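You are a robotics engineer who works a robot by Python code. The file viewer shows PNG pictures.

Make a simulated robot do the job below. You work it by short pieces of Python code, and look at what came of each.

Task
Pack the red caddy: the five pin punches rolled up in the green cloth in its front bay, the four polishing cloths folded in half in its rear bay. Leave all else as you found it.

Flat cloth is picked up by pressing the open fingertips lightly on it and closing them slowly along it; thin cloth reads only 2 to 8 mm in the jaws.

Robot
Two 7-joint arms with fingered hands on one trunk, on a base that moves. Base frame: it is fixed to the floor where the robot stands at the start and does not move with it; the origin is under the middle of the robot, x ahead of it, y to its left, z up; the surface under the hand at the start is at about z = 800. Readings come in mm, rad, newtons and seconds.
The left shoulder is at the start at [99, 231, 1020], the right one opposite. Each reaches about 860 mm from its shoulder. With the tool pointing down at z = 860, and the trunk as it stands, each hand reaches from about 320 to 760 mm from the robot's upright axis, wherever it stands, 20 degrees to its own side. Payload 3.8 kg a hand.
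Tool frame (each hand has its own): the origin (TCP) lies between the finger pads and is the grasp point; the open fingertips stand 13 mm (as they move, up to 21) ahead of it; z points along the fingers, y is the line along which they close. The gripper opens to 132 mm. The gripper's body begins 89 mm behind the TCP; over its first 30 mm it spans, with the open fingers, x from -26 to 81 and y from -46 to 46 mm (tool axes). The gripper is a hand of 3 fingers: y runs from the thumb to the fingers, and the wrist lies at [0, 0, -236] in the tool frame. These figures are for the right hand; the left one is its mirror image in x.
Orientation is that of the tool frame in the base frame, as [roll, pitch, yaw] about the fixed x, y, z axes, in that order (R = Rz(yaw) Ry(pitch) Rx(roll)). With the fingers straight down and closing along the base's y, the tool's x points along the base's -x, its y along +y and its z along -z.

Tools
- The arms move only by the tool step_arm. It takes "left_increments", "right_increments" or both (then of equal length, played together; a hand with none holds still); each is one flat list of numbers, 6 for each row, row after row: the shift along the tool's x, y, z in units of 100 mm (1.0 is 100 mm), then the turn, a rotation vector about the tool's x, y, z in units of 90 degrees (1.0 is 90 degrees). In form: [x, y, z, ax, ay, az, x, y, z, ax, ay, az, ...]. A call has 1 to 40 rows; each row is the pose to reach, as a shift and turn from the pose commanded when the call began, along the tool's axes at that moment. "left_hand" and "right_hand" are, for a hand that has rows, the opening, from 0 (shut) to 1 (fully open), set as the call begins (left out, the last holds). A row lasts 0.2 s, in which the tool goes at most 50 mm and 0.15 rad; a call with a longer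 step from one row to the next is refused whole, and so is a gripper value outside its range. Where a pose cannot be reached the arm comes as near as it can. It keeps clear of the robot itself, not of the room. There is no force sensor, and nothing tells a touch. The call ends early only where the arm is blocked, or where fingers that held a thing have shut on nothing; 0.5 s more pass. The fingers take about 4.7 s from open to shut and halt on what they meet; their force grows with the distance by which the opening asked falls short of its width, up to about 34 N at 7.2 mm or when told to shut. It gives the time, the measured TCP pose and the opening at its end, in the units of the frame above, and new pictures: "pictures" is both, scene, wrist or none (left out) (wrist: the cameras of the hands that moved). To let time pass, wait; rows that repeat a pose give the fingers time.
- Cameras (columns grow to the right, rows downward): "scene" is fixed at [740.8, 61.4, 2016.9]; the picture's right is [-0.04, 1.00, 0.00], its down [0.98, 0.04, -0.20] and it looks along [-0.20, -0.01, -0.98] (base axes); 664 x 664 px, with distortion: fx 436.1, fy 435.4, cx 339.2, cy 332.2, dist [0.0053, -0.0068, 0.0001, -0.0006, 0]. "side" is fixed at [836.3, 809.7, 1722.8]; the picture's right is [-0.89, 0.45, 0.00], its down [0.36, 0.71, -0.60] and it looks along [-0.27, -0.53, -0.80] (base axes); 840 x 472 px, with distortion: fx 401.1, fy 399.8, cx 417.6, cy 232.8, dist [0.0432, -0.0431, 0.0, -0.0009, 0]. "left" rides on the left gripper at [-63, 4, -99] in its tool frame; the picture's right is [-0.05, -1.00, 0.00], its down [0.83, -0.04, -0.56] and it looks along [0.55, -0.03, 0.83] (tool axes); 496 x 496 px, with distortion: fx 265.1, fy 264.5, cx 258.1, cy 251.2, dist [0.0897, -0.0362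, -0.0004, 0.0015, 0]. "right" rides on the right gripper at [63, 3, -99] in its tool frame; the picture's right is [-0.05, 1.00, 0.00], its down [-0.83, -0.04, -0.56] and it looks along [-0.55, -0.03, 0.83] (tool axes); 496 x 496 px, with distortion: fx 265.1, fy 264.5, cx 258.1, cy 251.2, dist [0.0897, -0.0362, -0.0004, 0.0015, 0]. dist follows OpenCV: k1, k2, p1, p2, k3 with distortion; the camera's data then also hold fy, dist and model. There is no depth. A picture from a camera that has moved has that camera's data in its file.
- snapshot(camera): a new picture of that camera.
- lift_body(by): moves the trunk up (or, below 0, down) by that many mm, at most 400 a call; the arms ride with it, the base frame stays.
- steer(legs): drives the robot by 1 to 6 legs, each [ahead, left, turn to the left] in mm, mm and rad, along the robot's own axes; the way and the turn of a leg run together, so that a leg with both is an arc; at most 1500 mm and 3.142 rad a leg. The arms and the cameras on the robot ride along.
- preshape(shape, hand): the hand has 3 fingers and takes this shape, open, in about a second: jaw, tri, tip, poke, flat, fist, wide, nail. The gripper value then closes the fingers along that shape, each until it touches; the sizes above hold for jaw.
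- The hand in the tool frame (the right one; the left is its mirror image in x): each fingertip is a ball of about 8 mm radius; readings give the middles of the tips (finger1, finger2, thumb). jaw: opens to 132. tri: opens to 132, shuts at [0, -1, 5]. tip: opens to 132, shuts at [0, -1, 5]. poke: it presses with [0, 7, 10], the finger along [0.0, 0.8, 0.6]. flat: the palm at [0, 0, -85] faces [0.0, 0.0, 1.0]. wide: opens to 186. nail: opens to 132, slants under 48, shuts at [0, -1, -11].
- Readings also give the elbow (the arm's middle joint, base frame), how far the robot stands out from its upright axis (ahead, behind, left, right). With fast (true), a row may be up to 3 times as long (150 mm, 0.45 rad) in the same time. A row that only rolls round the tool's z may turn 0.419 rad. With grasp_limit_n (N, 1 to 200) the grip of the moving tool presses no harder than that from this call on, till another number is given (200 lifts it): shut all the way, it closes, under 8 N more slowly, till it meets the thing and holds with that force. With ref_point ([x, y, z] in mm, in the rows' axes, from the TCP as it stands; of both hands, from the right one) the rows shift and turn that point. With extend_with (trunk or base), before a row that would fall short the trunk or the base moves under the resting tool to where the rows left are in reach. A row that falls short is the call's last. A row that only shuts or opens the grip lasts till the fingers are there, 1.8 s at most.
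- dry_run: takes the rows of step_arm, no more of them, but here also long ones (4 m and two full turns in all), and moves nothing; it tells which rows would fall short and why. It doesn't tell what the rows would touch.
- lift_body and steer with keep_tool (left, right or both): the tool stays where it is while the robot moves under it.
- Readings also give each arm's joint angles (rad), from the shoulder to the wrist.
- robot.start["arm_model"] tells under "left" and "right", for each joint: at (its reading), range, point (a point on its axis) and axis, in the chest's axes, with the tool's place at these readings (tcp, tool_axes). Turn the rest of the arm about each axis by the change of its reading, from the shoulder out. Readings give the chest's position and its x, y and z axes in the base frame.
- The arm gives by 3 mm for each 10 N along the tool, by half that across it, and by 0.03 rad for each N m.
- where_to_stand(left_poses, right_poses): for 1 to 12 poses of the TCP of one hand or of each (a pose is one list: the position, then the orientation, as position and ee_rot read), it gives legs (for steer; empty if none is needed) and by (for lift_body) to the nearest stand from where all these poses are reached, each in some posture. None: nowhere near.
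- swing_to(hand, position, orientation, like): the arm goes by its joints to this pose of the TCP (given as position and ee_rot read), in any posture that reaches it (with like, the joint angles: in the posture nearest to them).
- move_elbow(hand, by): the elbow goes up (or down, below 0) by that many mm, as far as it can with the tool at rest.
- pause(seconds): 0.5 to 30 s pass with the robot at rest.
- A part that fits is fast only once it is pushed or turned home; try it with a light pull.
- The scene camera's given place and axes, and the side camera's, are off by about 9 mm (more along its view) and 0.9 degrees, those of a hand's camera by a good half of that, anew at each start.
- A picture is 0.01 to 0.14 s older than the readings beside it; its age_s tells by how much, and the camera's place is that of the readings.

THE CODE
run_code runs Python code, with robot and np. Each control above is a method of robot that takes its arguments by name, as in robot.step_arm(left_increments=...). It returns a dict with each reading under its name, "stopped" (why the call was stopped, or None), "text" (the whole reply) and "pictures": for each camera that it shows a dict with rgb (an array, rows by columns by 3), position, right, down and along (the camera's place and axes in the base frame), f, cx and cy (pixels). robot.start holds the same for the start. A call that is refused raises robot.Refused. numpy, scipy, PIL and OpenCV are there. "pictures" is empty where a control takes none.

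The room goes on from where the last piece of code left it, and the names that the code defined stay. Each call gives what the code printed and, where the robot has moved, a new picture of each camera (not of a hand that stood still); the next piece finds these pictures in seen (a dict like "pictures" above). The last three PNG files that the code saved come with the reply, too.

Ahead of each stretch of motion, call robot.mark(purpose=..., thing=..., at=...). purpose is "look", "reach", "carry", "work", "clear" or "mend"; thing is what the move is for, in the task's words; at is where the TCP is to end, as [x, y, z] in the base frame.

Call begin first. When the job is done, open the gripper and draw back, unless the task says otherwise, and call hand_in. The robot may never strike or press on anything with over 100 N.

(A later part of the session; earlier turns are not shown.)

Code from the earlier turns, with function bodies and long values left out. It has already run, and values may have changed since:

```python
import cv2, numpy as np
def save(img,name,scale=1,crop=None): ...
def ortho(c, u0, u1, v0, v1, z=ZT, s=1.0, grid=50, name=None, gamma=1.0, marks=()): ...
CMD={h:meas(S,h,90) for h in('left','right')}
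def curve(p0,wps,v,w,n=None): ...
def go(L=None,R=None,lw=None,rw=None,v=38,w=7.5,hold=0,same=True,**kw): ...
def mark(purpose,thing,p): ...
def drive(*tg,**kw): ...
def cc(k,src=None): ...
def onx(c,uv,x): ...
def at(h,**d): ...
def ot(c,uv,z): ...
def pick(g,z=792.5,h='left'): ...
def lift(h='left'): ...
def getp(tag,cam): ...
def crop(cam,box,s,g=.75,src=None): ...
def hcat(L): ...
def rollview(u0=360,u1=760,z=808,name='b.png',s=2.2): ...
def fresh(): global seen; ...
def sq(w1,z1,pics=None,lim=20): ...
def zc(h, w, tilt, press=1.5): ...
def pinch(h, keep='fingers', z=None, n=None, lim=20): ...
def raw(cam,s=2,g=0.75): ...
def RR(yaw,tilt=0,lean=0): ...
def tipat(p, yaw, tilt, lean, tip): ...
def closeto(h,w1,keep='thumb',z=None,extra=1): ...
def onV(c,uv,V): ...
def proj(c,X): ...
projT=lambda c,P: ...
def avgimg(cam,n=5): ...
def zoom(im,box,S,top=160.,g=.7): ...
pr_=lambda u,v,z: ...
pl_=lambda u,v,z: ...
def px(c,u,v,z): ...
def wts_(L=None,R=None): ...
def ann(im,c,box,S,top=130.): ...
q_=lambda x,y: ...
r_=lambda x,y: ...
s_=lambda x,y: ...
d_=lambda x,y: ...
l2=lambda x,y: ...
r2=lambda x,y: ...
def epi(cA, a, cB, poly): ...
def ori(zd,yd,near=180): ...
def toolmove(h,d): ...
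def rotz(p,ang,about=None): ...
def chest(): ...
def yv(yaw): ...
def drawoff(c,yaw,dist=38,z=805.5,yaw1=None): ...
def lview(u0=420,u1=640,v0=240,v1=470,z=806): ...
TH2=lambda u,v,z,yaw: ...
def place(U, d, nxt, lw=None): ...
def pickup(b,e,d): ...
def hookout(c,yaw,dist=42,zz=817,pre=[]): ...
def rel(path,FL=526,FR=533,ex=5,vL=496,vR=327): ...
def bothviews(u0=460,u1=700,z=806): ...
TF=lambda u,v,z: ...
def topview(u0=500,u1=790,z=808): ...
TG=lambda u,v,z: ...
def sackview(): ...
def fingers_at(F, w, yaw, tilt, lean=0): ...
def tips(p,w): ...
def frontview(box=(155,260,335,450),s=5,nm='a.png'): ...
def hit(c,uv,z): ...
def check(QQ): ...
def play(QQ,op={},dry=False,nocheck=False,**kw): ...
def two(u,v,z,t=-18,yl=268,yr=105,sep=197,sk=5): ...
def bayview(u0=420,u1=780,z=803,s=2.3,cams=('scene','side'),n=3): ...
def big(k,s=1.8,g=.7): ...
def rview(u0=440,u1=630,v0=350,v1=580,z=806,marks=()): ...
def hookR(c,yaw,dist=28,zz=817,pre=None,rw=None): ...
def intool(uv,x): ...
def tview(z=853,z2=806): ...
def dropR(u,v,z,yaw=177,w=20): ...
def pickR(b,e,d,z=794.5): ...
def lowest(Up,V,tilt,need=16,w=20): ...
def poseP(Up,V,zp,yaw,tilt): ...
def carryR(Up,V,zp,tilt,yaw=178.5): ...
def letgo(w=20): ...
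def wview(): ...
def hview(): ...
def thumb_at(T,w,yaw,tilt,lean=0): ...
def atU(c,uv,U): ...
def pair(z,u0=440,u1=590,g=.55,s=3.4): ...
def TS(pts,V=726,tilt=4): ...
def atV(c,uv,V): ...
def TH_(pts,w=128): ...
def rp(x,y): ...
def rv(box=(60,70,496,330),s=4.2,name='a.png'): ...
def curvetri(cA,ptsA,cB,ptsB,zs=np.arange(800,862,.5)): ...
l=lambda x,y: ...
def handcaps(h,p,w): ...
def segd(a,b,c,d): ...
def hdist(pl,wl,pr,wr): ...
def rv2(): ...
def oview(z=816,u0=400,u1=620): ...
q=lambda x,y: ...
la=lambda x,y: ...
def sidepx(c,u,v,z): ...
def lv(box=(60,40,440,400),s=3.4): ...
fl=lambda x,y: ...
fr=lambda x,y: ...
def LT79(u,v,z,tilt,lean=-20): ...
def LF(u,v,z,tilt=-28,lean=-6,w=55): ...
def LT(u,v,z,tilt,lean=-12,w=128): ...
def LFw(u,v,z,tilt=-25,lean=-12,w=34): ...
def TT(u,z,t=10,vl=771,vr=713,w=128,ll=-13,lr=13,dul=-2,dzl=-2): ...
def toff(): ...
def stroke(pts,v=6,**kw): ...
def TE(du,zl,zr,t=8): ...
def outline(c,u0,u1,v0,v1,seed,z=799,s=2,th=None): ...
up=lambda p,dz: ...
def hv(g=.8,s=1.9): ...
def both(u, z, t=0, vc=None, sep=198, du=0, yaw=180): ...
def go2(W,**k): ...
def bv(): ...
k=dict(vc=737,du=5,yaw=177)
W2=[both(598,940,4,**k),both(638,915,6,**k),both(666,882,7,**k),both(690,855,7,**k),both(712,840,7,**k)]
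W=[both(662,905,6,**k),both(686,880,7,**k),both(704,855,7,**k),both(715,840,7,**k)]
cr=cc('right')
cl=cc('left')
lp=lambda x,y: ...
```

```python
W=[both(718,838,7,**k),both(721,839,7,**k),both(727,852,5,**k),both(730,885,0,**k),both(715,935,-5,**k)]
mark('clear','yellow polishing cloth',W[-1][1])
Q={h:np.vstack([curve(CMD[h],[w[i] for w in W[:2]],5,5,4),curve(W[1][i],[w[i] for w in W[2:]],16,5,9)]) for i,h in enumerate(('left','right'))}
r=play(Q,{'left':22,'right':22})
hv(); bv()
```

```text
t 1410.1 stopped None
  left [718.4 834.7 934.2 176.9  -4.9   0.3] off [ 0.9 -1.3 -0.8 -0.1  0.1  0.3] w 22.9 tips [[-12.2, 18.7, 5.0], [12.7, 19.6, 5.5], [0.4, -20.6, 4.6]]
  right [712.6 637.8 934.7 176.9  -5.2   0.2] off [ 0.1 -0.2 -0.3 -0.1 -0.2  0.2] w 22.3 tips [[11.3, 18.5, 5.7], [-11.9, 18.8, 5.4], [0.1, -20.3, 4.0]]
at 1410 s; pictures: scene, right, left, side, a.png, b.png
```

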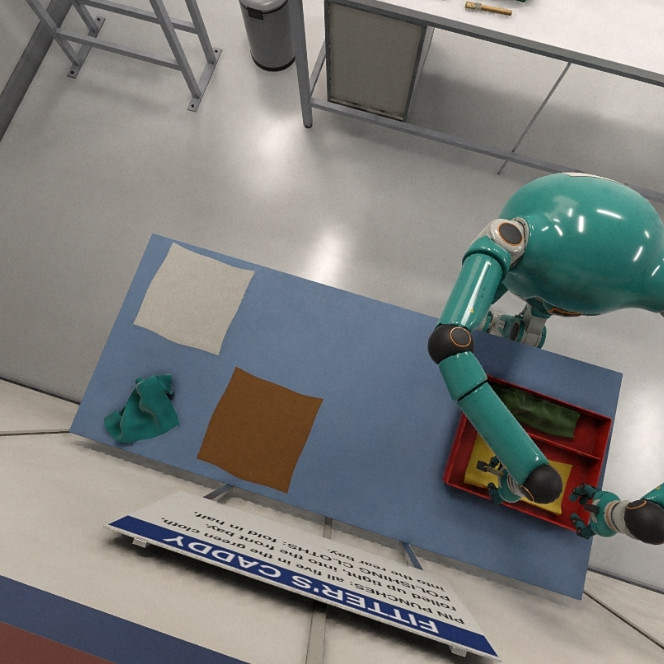

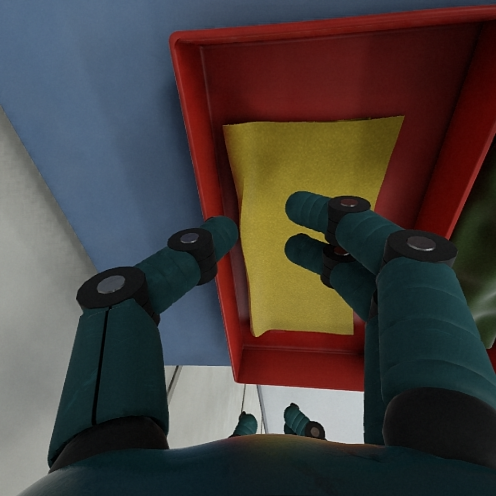

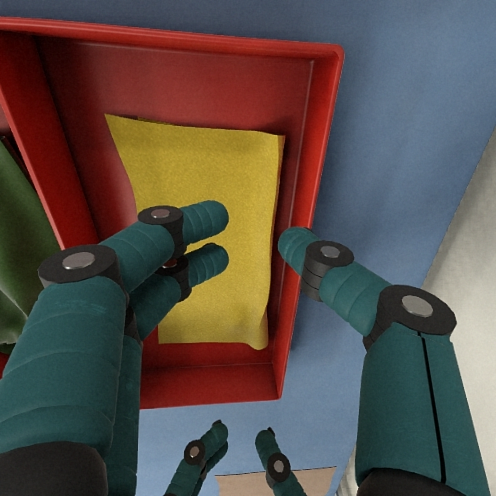

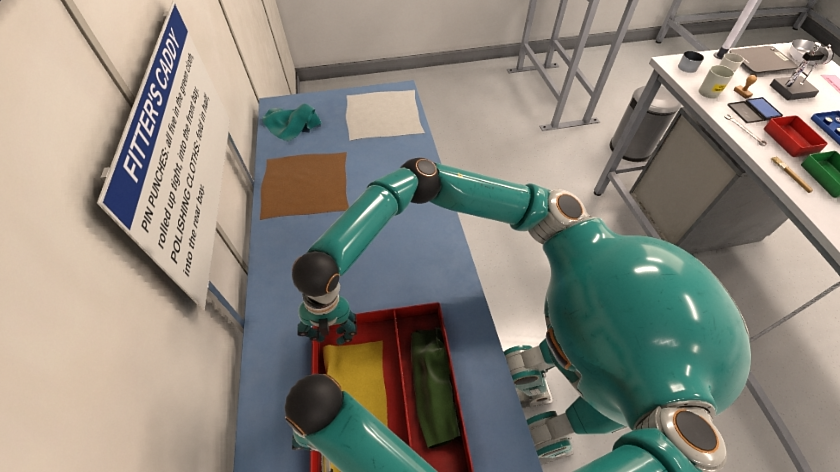

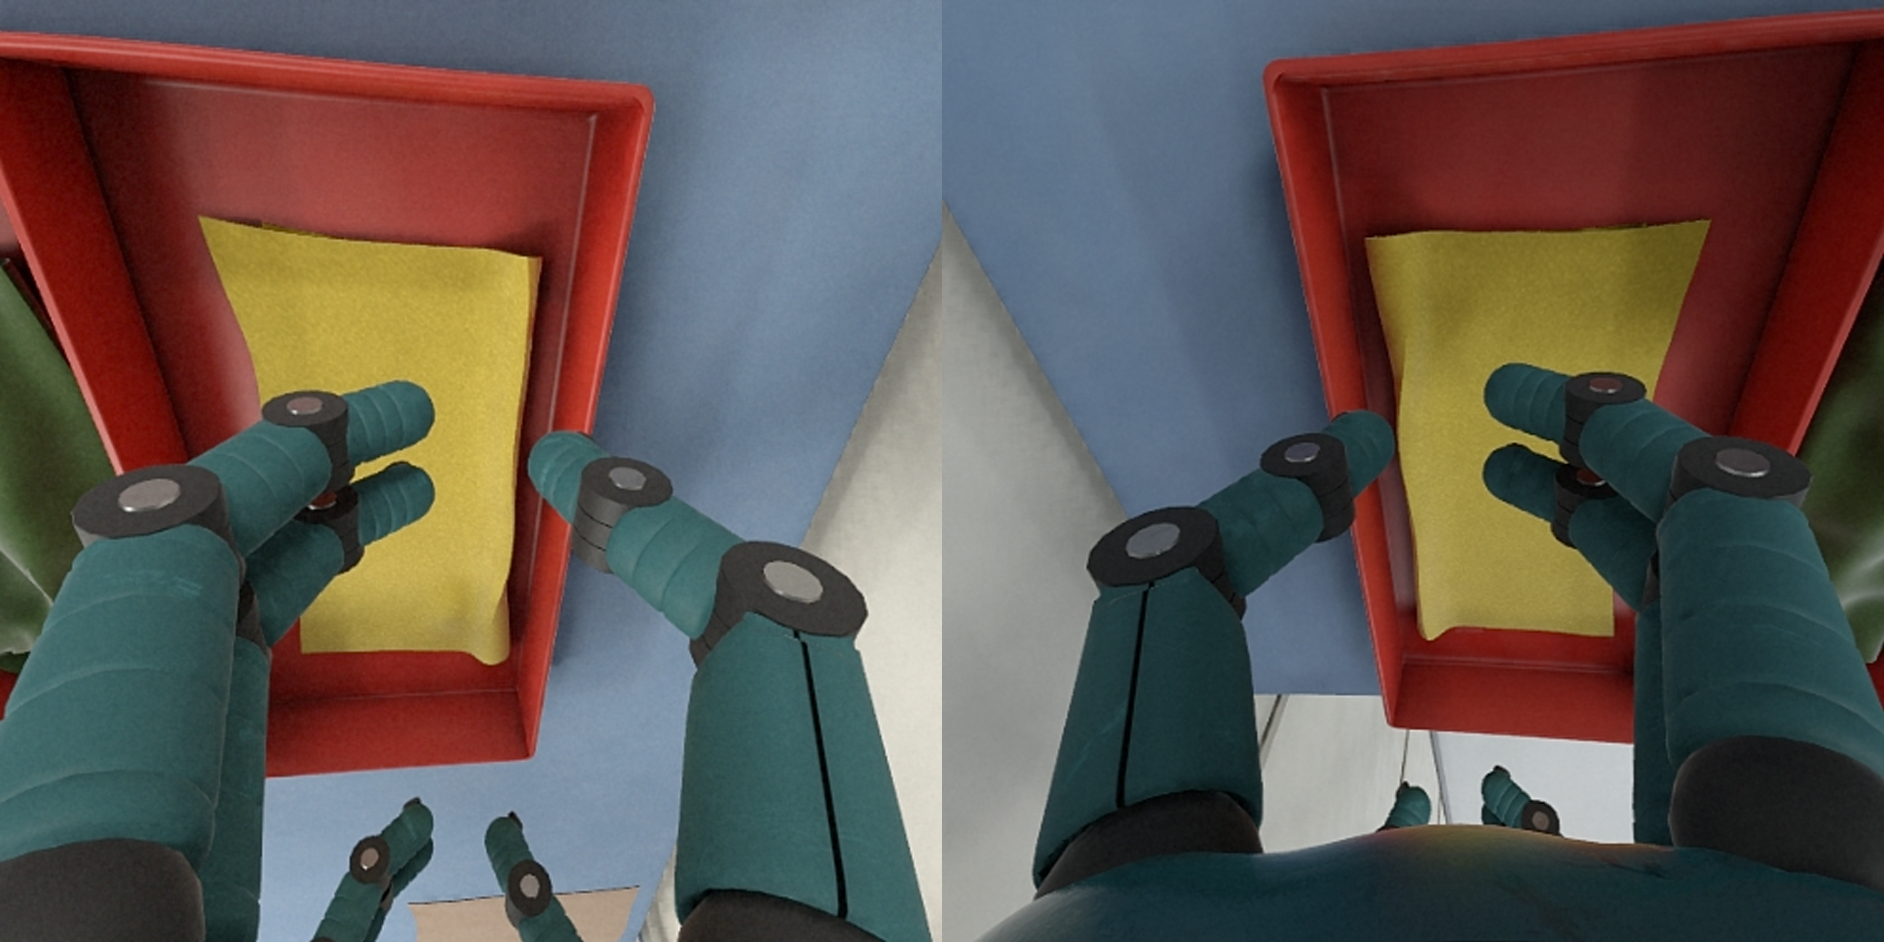

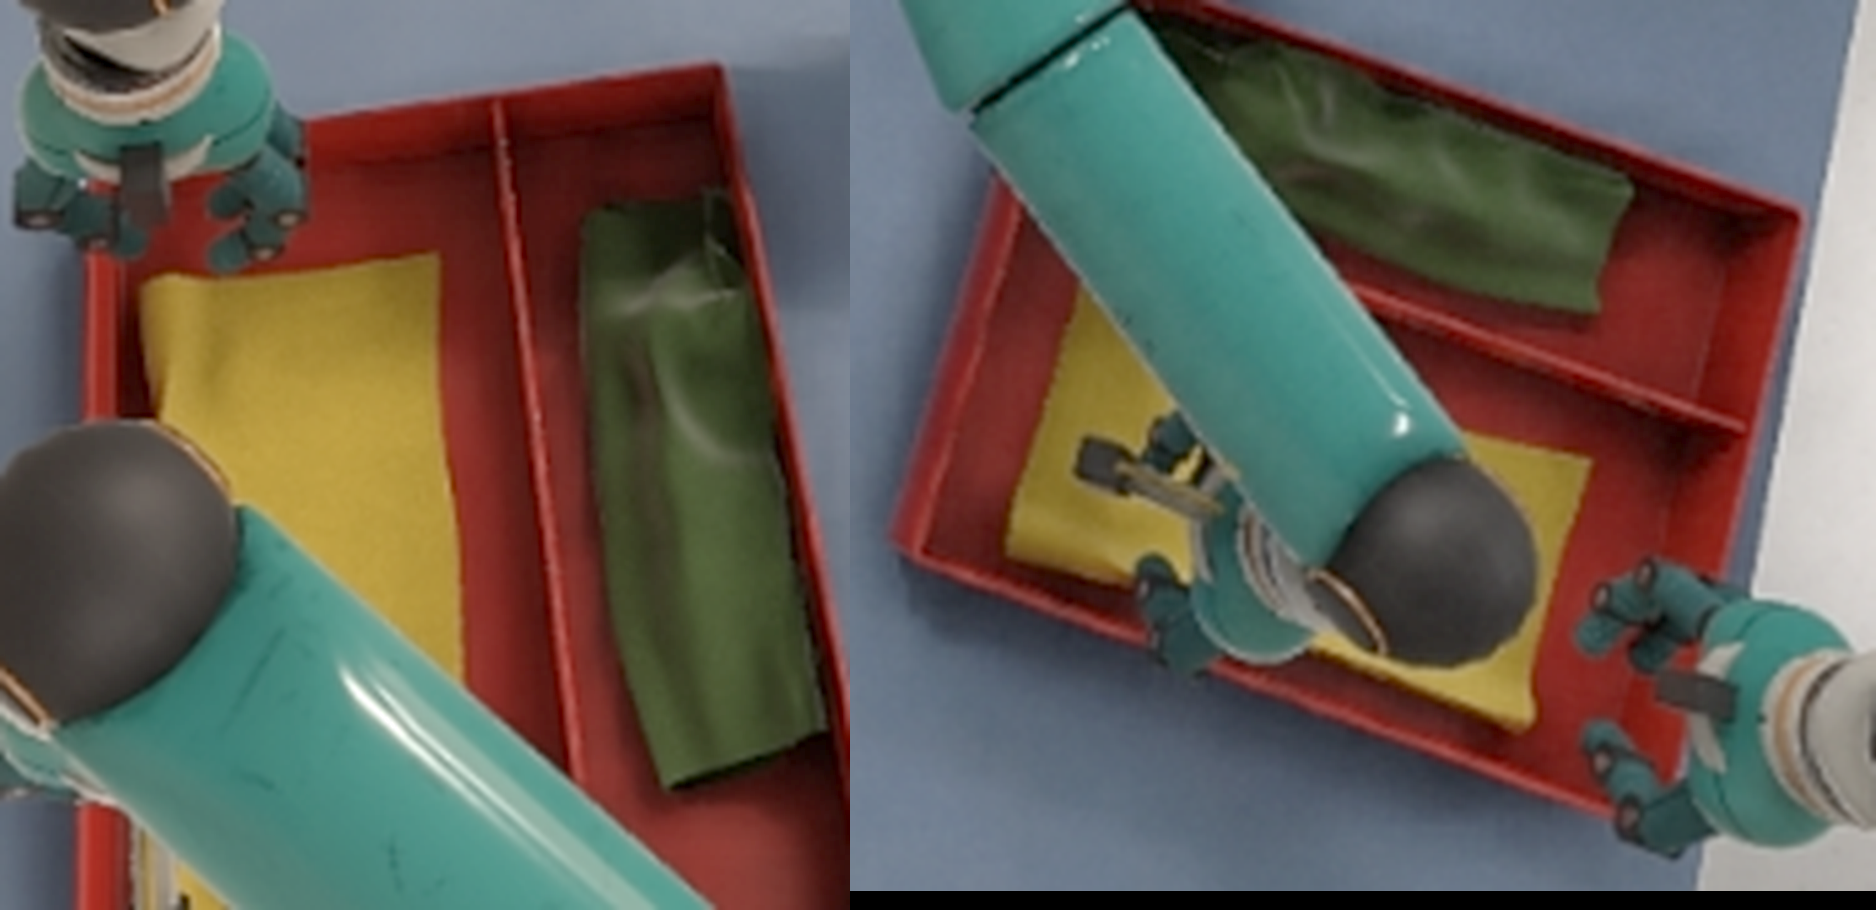

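```python
def bayo(z=806):
    c=dict(cc('side')); c['rgb']=avgimg('side',6).astype(np.uint8); A=ortho(c,450,800,550,930,z=z,s=2.5,grid=20,gamma=.75)
    c=dict(cc('scene')); c['rgb']=avgimg('scene',6).astype(np.uint8); B=ortho(c,450,800,550,930,z=z,s=2.5,grid=20,gamma=.75)
    save(hcat([A,B]),'b.png')
print('R top',ot(cc('right'),rp(1712,220),805),'bot',ot(cc('right'),rp(1645,223),803),'fold',ot(cc('right'),rp(1366,238),810))
print('L top',ot(cc('left'),lp(199,215),805),'bot',ot(cc('left'),lp(262,222),803),'fold',ot(cc('left'),lp(541,258),810))
mark('reach','brown polishing cloth',(775,-50,813))
r=drive((106,50,0))
fresh()
save(hcat([ortho(cc(h),620,940,-110,220,z=799,s=2.8,grid=20,gamma=.8) for h in ('left','right')]),'a.png')
bayo()
```

```text
R top [613.1 617.1 805. ] bot [637.3 615.6 803. ] fold [749.7 608.7 810. ]
L top [621.1 872.6 805. ] bot [642.7 870.2 803. ] fold [751.9 857.8 810. ]
stand [113.6  37.8   1. ]
t 1416.4 stopped None
  left [749.1 141.  934.7 176.9  -4.9   0.4] off [0. 0. 0. 0. 0. 0.] w 22.9 tips [[-12.2, 18.7, 5.0], [12.7, 19.6, 5.5], [0.4, -20.6, 4.6]]
  right [744.  -56.4 934.6 176.9  -5.1   0.2] off [0. 0. 0. 0. 0. 0.] w 22.3 tips [[11.3, 18.5, 5.7], [-11.9, 18.8, 5.4], [0.1, -20.3, 4.0]]
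at 1416 s; pictures: scene, right, left, side, a.png, b.png
```

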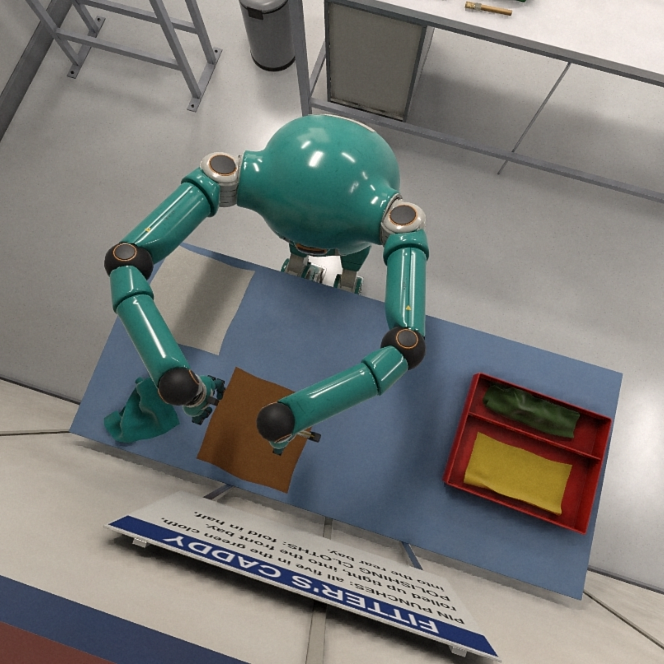

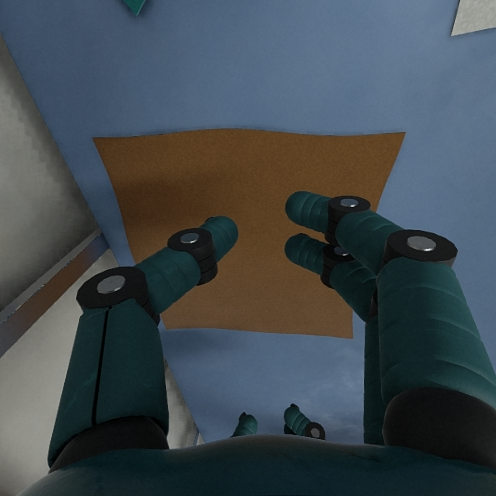

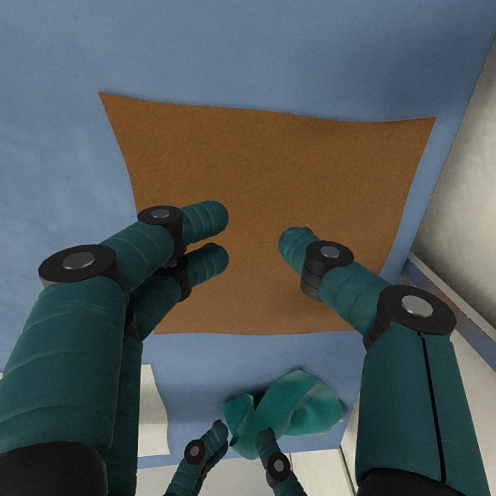

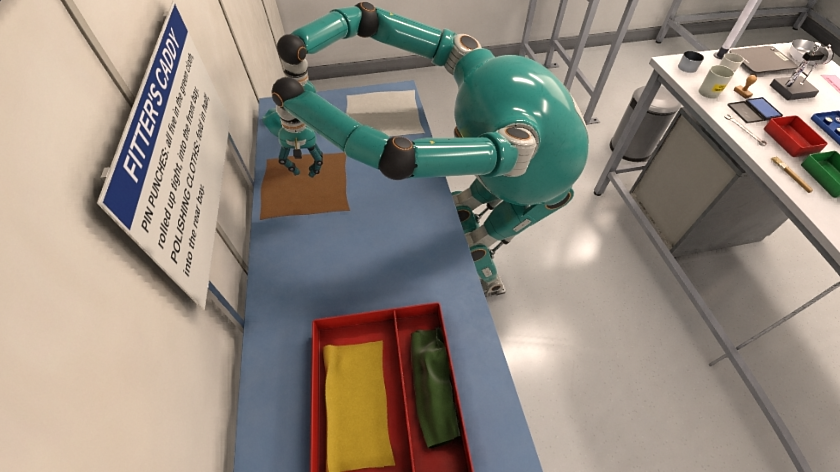

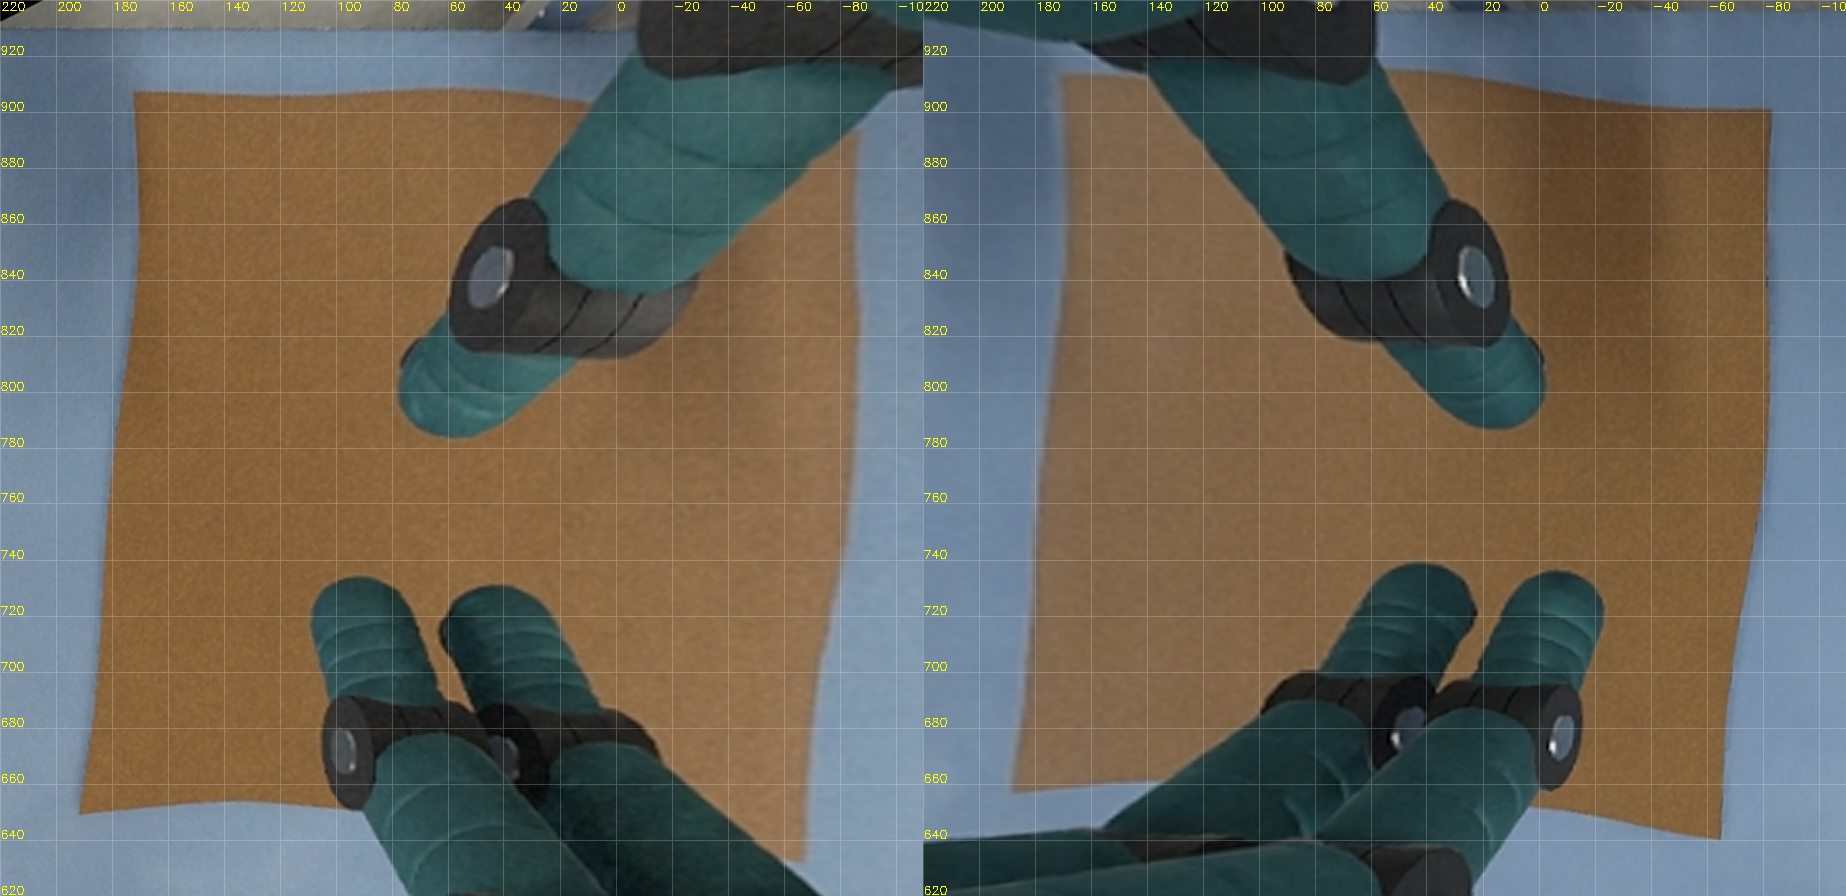

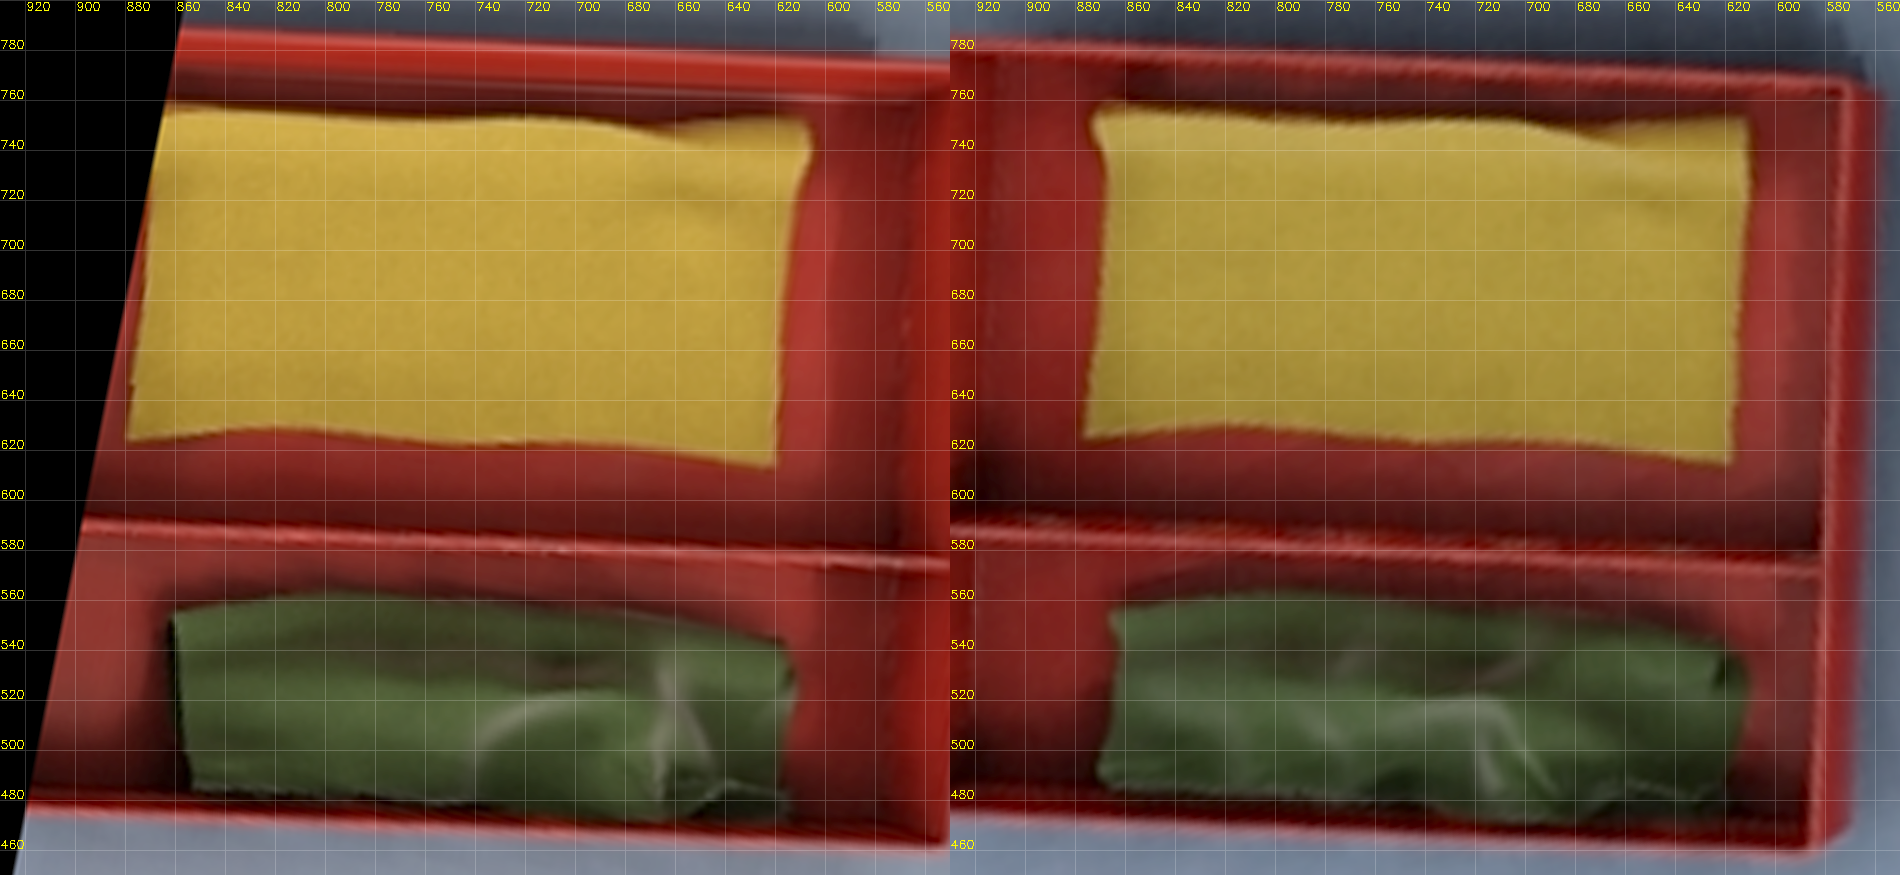

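```python
PL=np.array([777,149,813,176.5,0,0.]); PR=np.array([772,-50,813.5,176.5,0,0.])
mark('reach','brown polishing cloth',PR)
r=go(L=[up(PL,45),up(PL,7),PL],R=[up(PR,45),up(PR,7),PR],lw=39,rw=39,v=13)
hv()
```

```text
t 1419.2 stopped None
  left [776.7 149.4 813.1 176.6  -0.2   0.1] off [-0.3  0.4  0.1  0.1 -0.2  0.1] w 38.4 tips [[-11.9, 27.2, 4.8], [11.7, 26.7, 4.8], [0.0, -27.7, 3.8]]
  right [771.9 -48.9 815.1 176.8  -0.1   0.1] off [-0.1  1.1  1.6  0.3 -0.1  0.1] w 38.4 tips [[12.2, 26.6, 4.4], [-12.1, 26.5, 5.1], [-0.1, -27.7, 4.1]]
at 1419 s; pictures: scene, right, left, side, a.png
```

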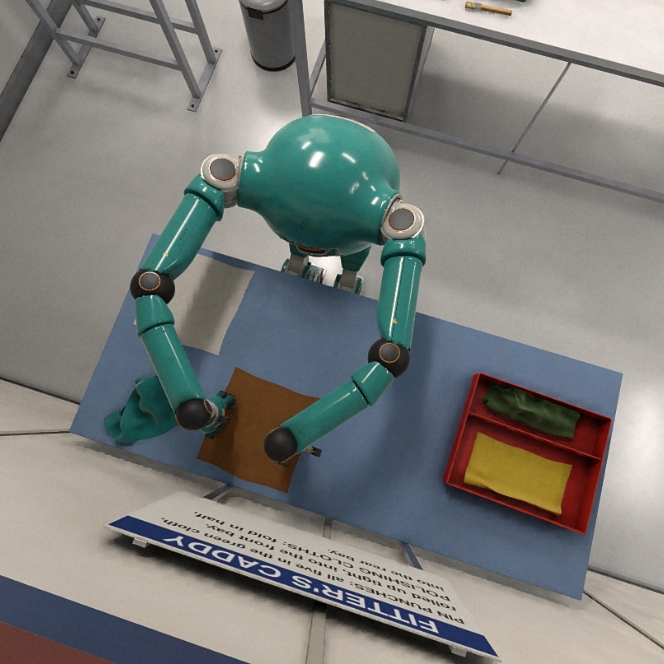

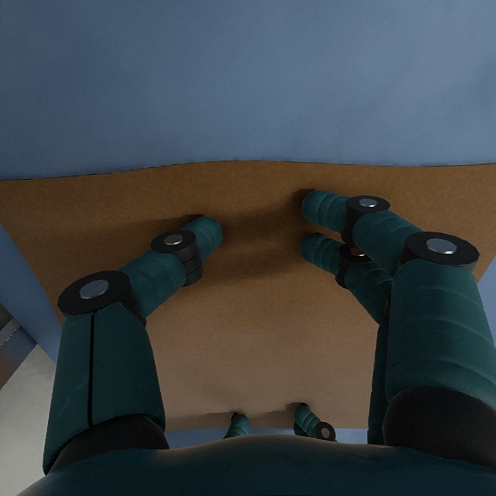

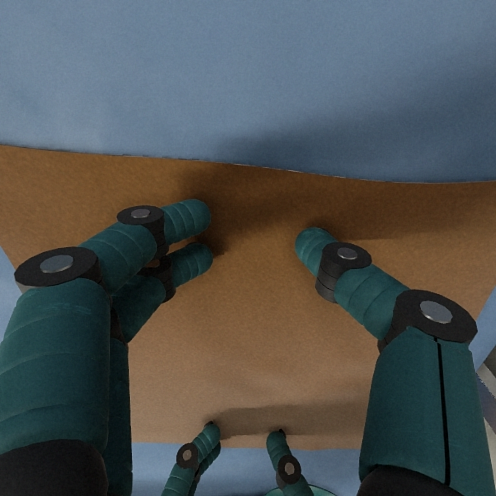

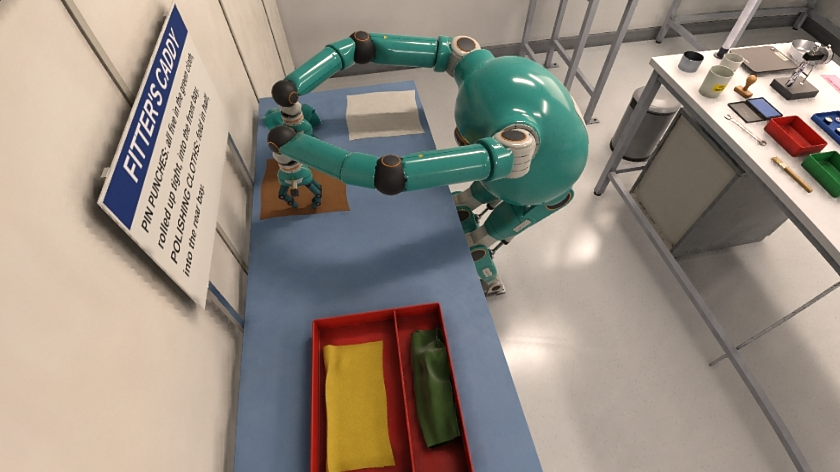

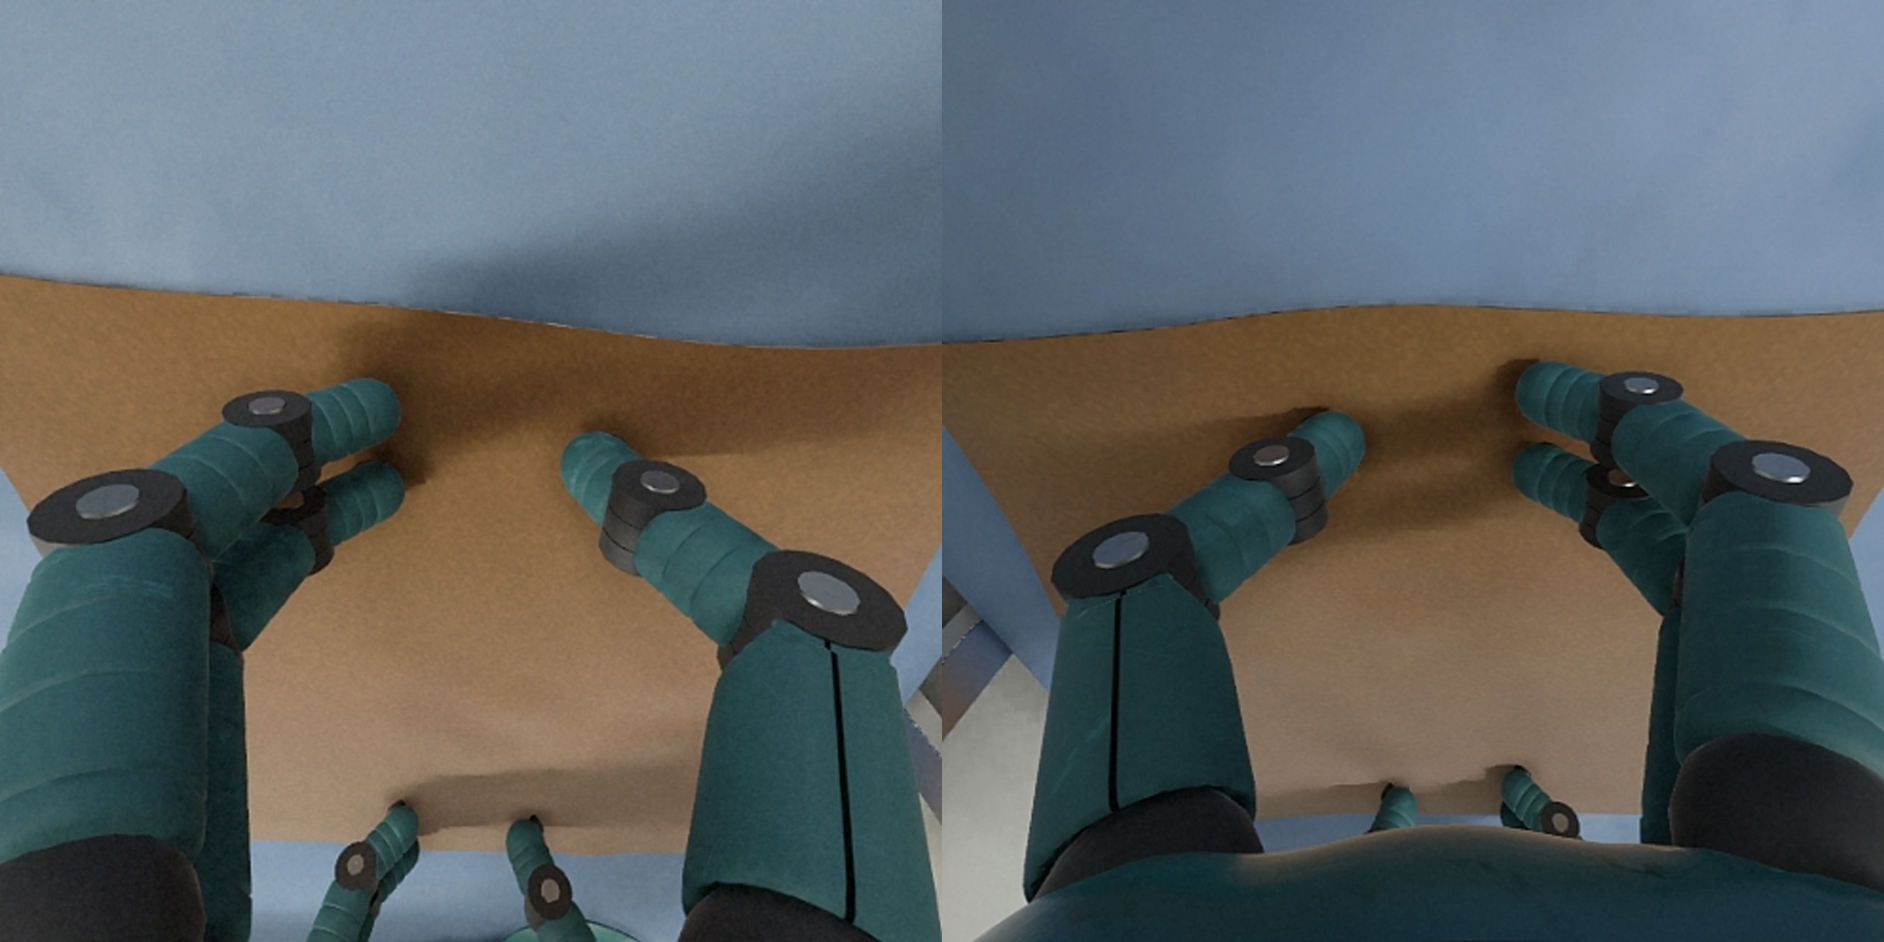

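```python
mark('work','brown polishing cloth',up(PR,35))
r=play({'left':pinch('left',None,z=811.0,n=7),'right':pinch('right',None,z=813.3,n=7)},{'left':0,'right':0},grasp_limit_n=18)
r=go(L=[at('left',z=848,dv=-1)],R=[at('right',z=848,dv=1)],v=12)
hv()
```

```text
t 1421.2 stopped None
  left [776.7 149.5 813.1 176.6  -0.3  -0. ] off [-0.3  0.5  2.1  0.1 -0.3 -0. ] w 0.0 tips [[-11.7, 6.2, 6.1], [12.2, 3.2, 6.6], [0.0, -4.2, 4.7]]
  right [771.6 -48.2 816.6 176.8  -0.1   0.2] off [-0.4  1.8  3.3  0.3 -0.1  0.2] w 0.0 tips [[12.2, 8.6, 6.0], [-12.3, 10.4, 5.2], [-0.6, -6.7, 5.8]]
t 1423.9 stopped None
  left [776.9 148.9 847.9 176.6  -0.2   0.1] off [-0.1  0.9 -0.1  0.1 -0.2  0.1] w 0.0 tips [[-11.8, 1.8, 4.4], [11.1, 2.4, 3.9], [0.5, -4.0, 1.5]]
  right [771.9 -49.5 847.7 176.7   0.1   0.1] off [-0.1 -0.5 -0.3  0.2  0.1  0.1] w 0.0 tips [[11.6, 4.6, 5.9], [-11.7, 4.8, 4.5], [-0.6, -7.2, 4.3]]
at 1424 s; pictures: scene, right, left, side, a.png
```

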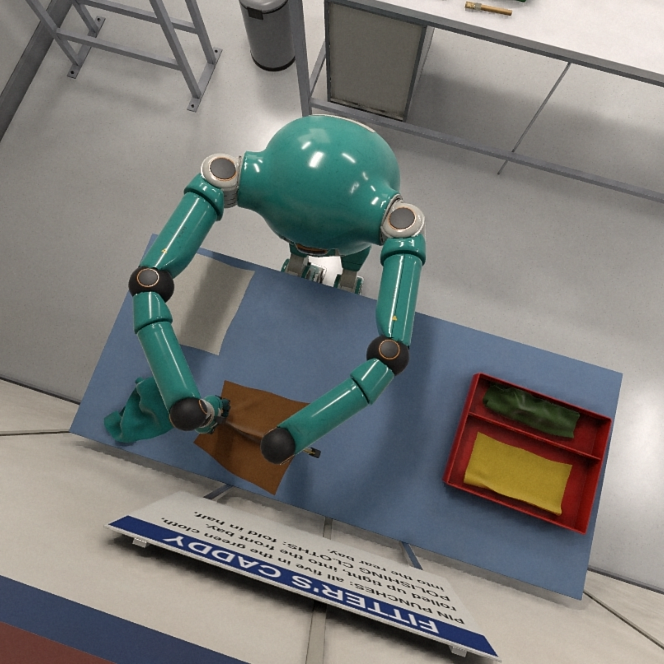

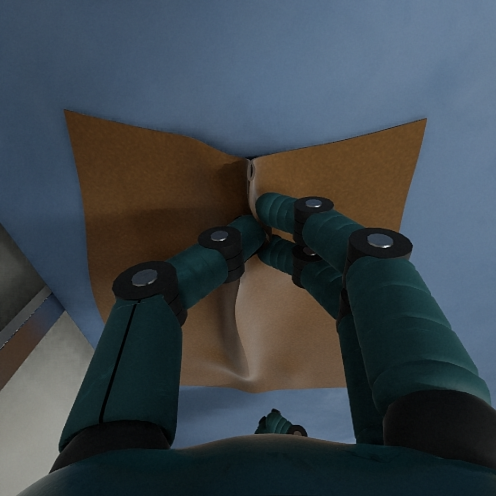

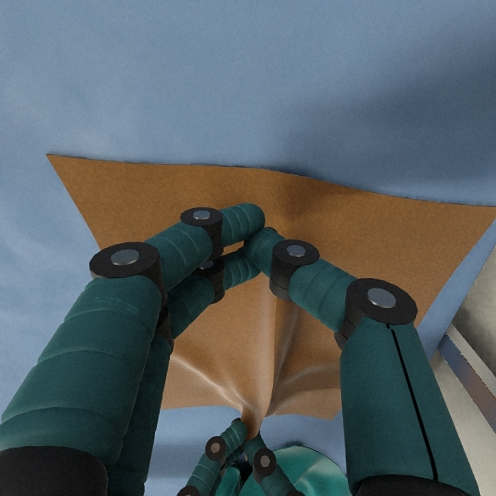

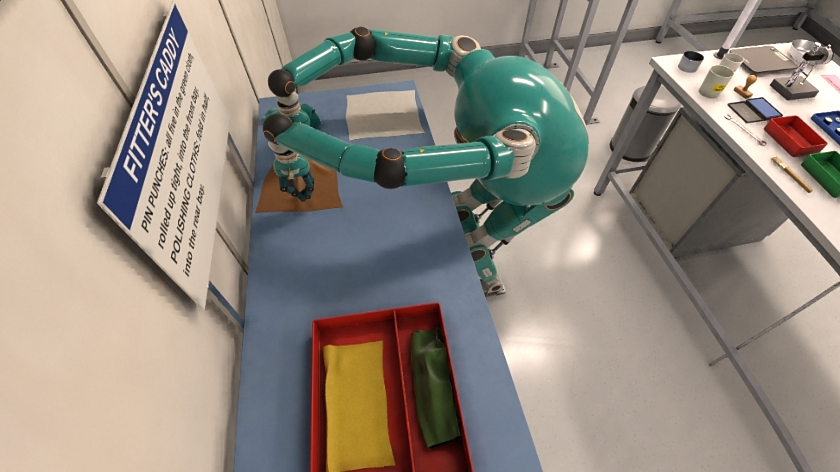

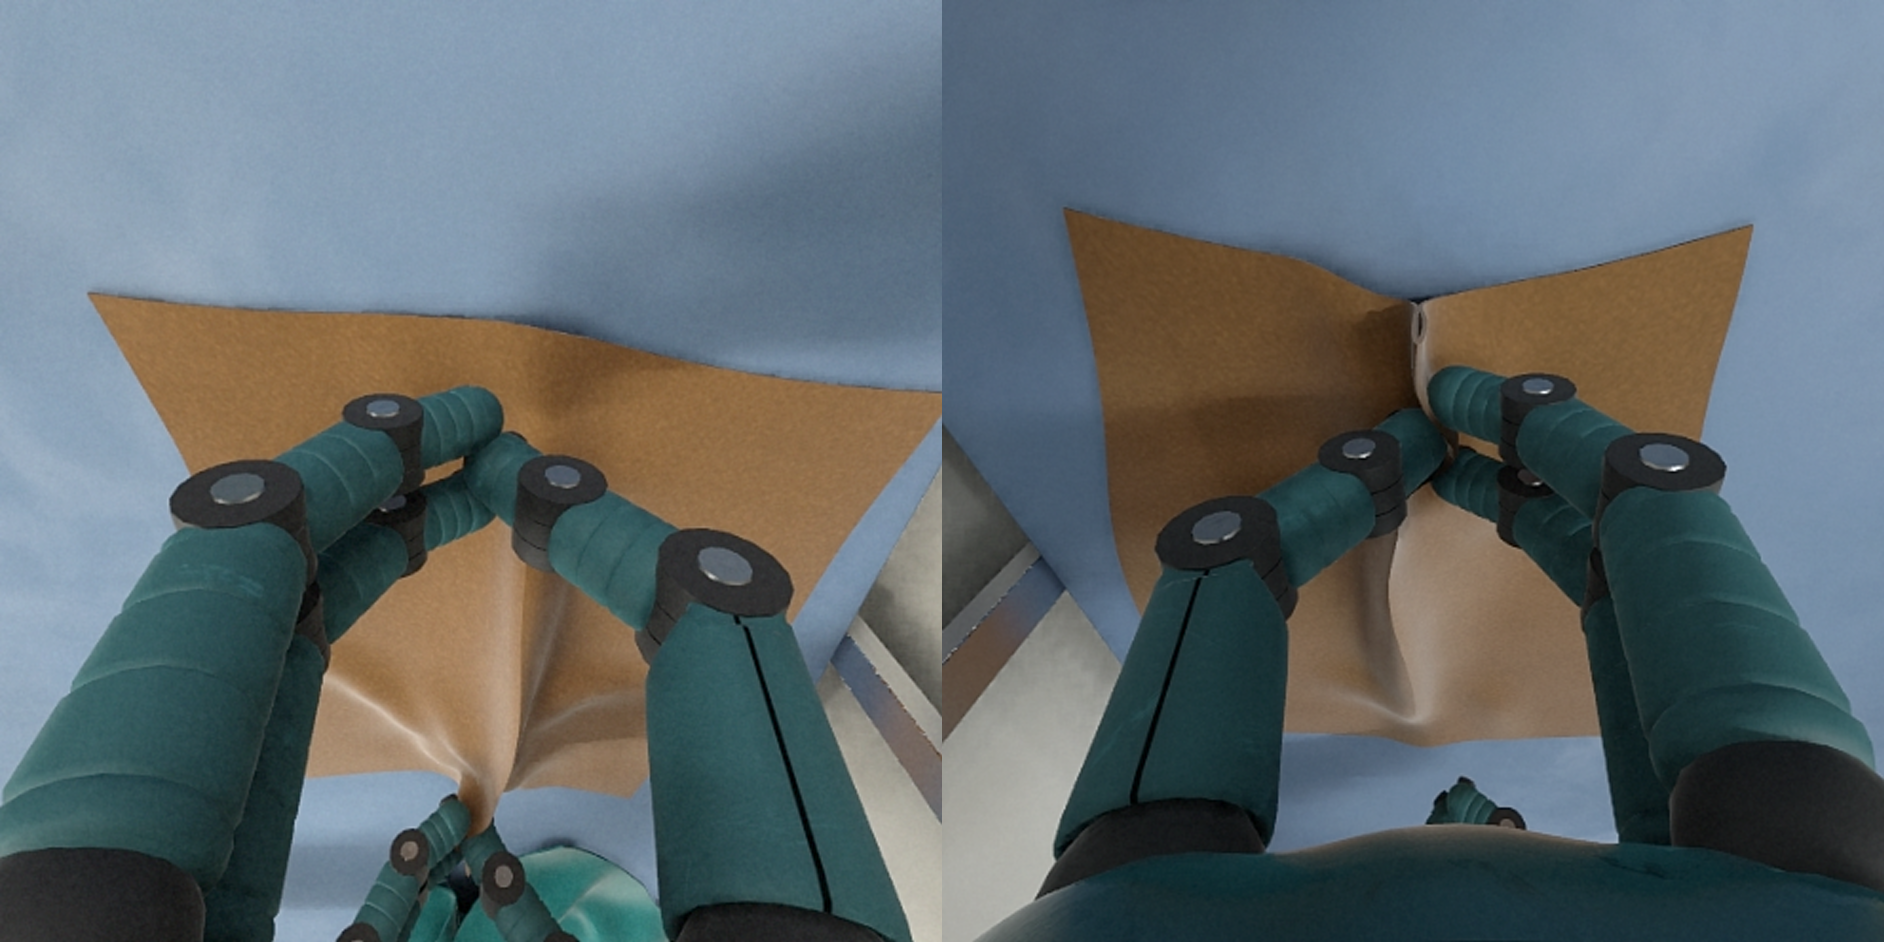

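```python
cl=cc('left')
A=ortho(cl,630,930,20,220,z=800,s=3,grid=20,gamma=.8)
c=dict(cc('scene')); c['rgb']=avgimg('scene',6).astype(np.uint8); B=ortho(c,630,930,-110,220,z=800,s=3,grid=20,gamma=.7)
save(hcat([A,B]),'a.png')
print(ot(cl,lp(88,293),800),ot(cl,lp(500,321),802),ot(cl,lp(940,392),800), ot(cl,lp(520,450),804))
```

```text
[670.9 176.4 800. ] [782.5 170.1 802. ] [915.  145.3 800. ] [789.2 128.9 804. ]
at 1424 s; pictures: a.png
```

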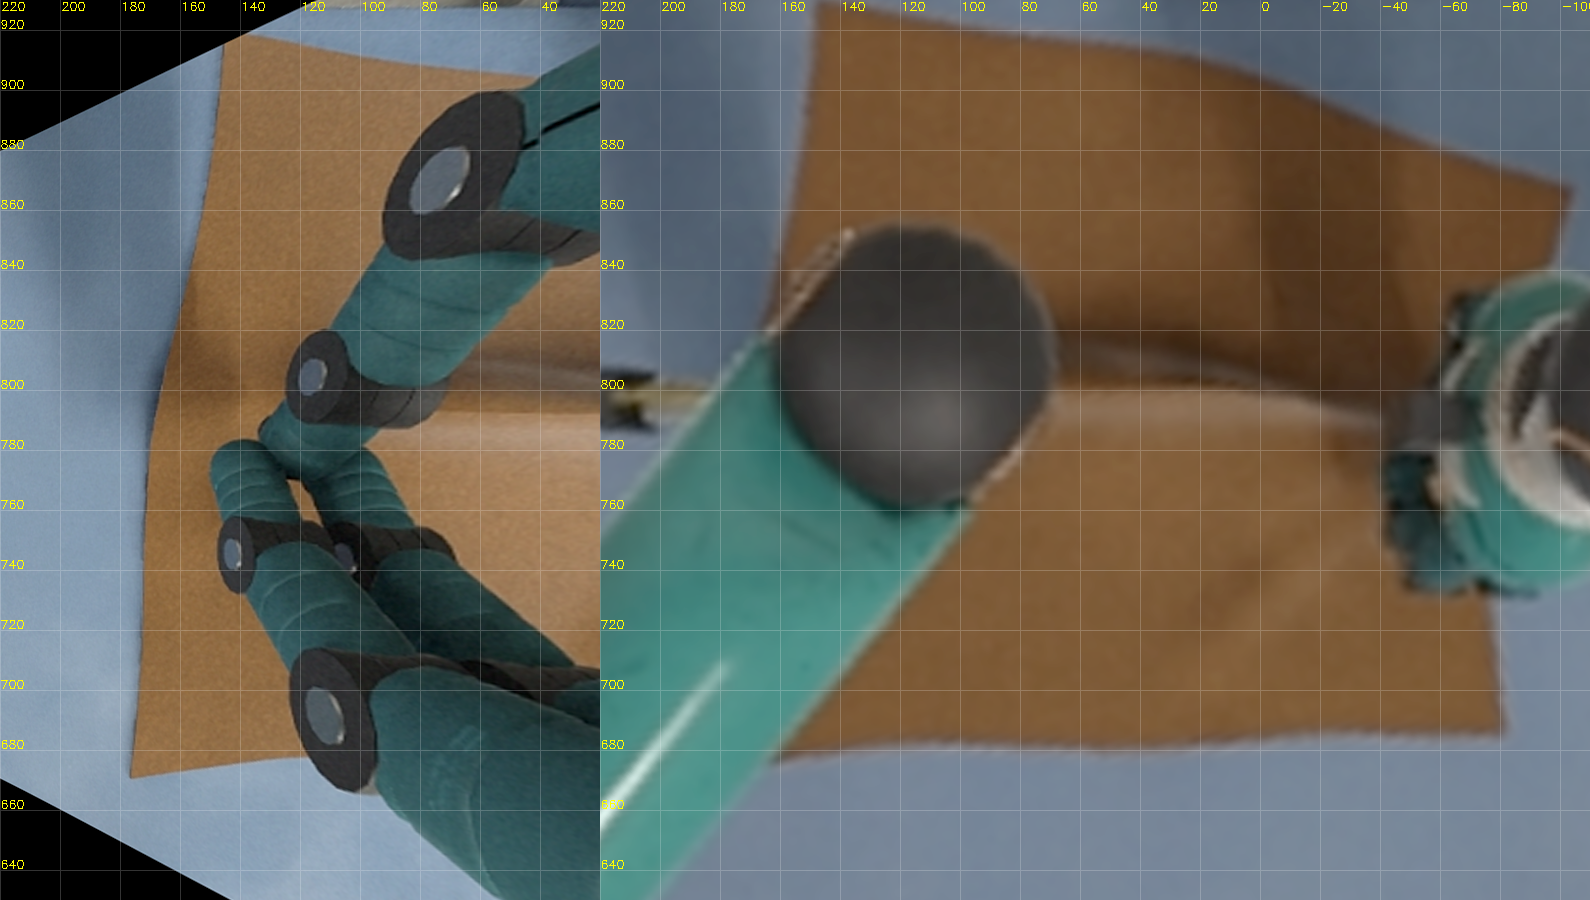

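```python
PL=np.array([794,137,811.2,174,1.3,0.])
mark('mend','brown polishing cloth',PL)
r=go(L=[up(PL,16),up(PL,4),PL],lw=33,v=7,hold=1)
hv()
```

```text
t 1426.3 stopped None
  left [793.8 137.9 812.  173.9   1.3  -0.1] off [-0.2  0.9  0.8 -0.1  0.  -0.1] w 33.5 tips [[-11.7, 24.7, 5.0], [12.4, 24.9, 5.0], [0.1, -26.4, 4.4]]
at 1426 s; pictures: scene, left, side, a.png
```

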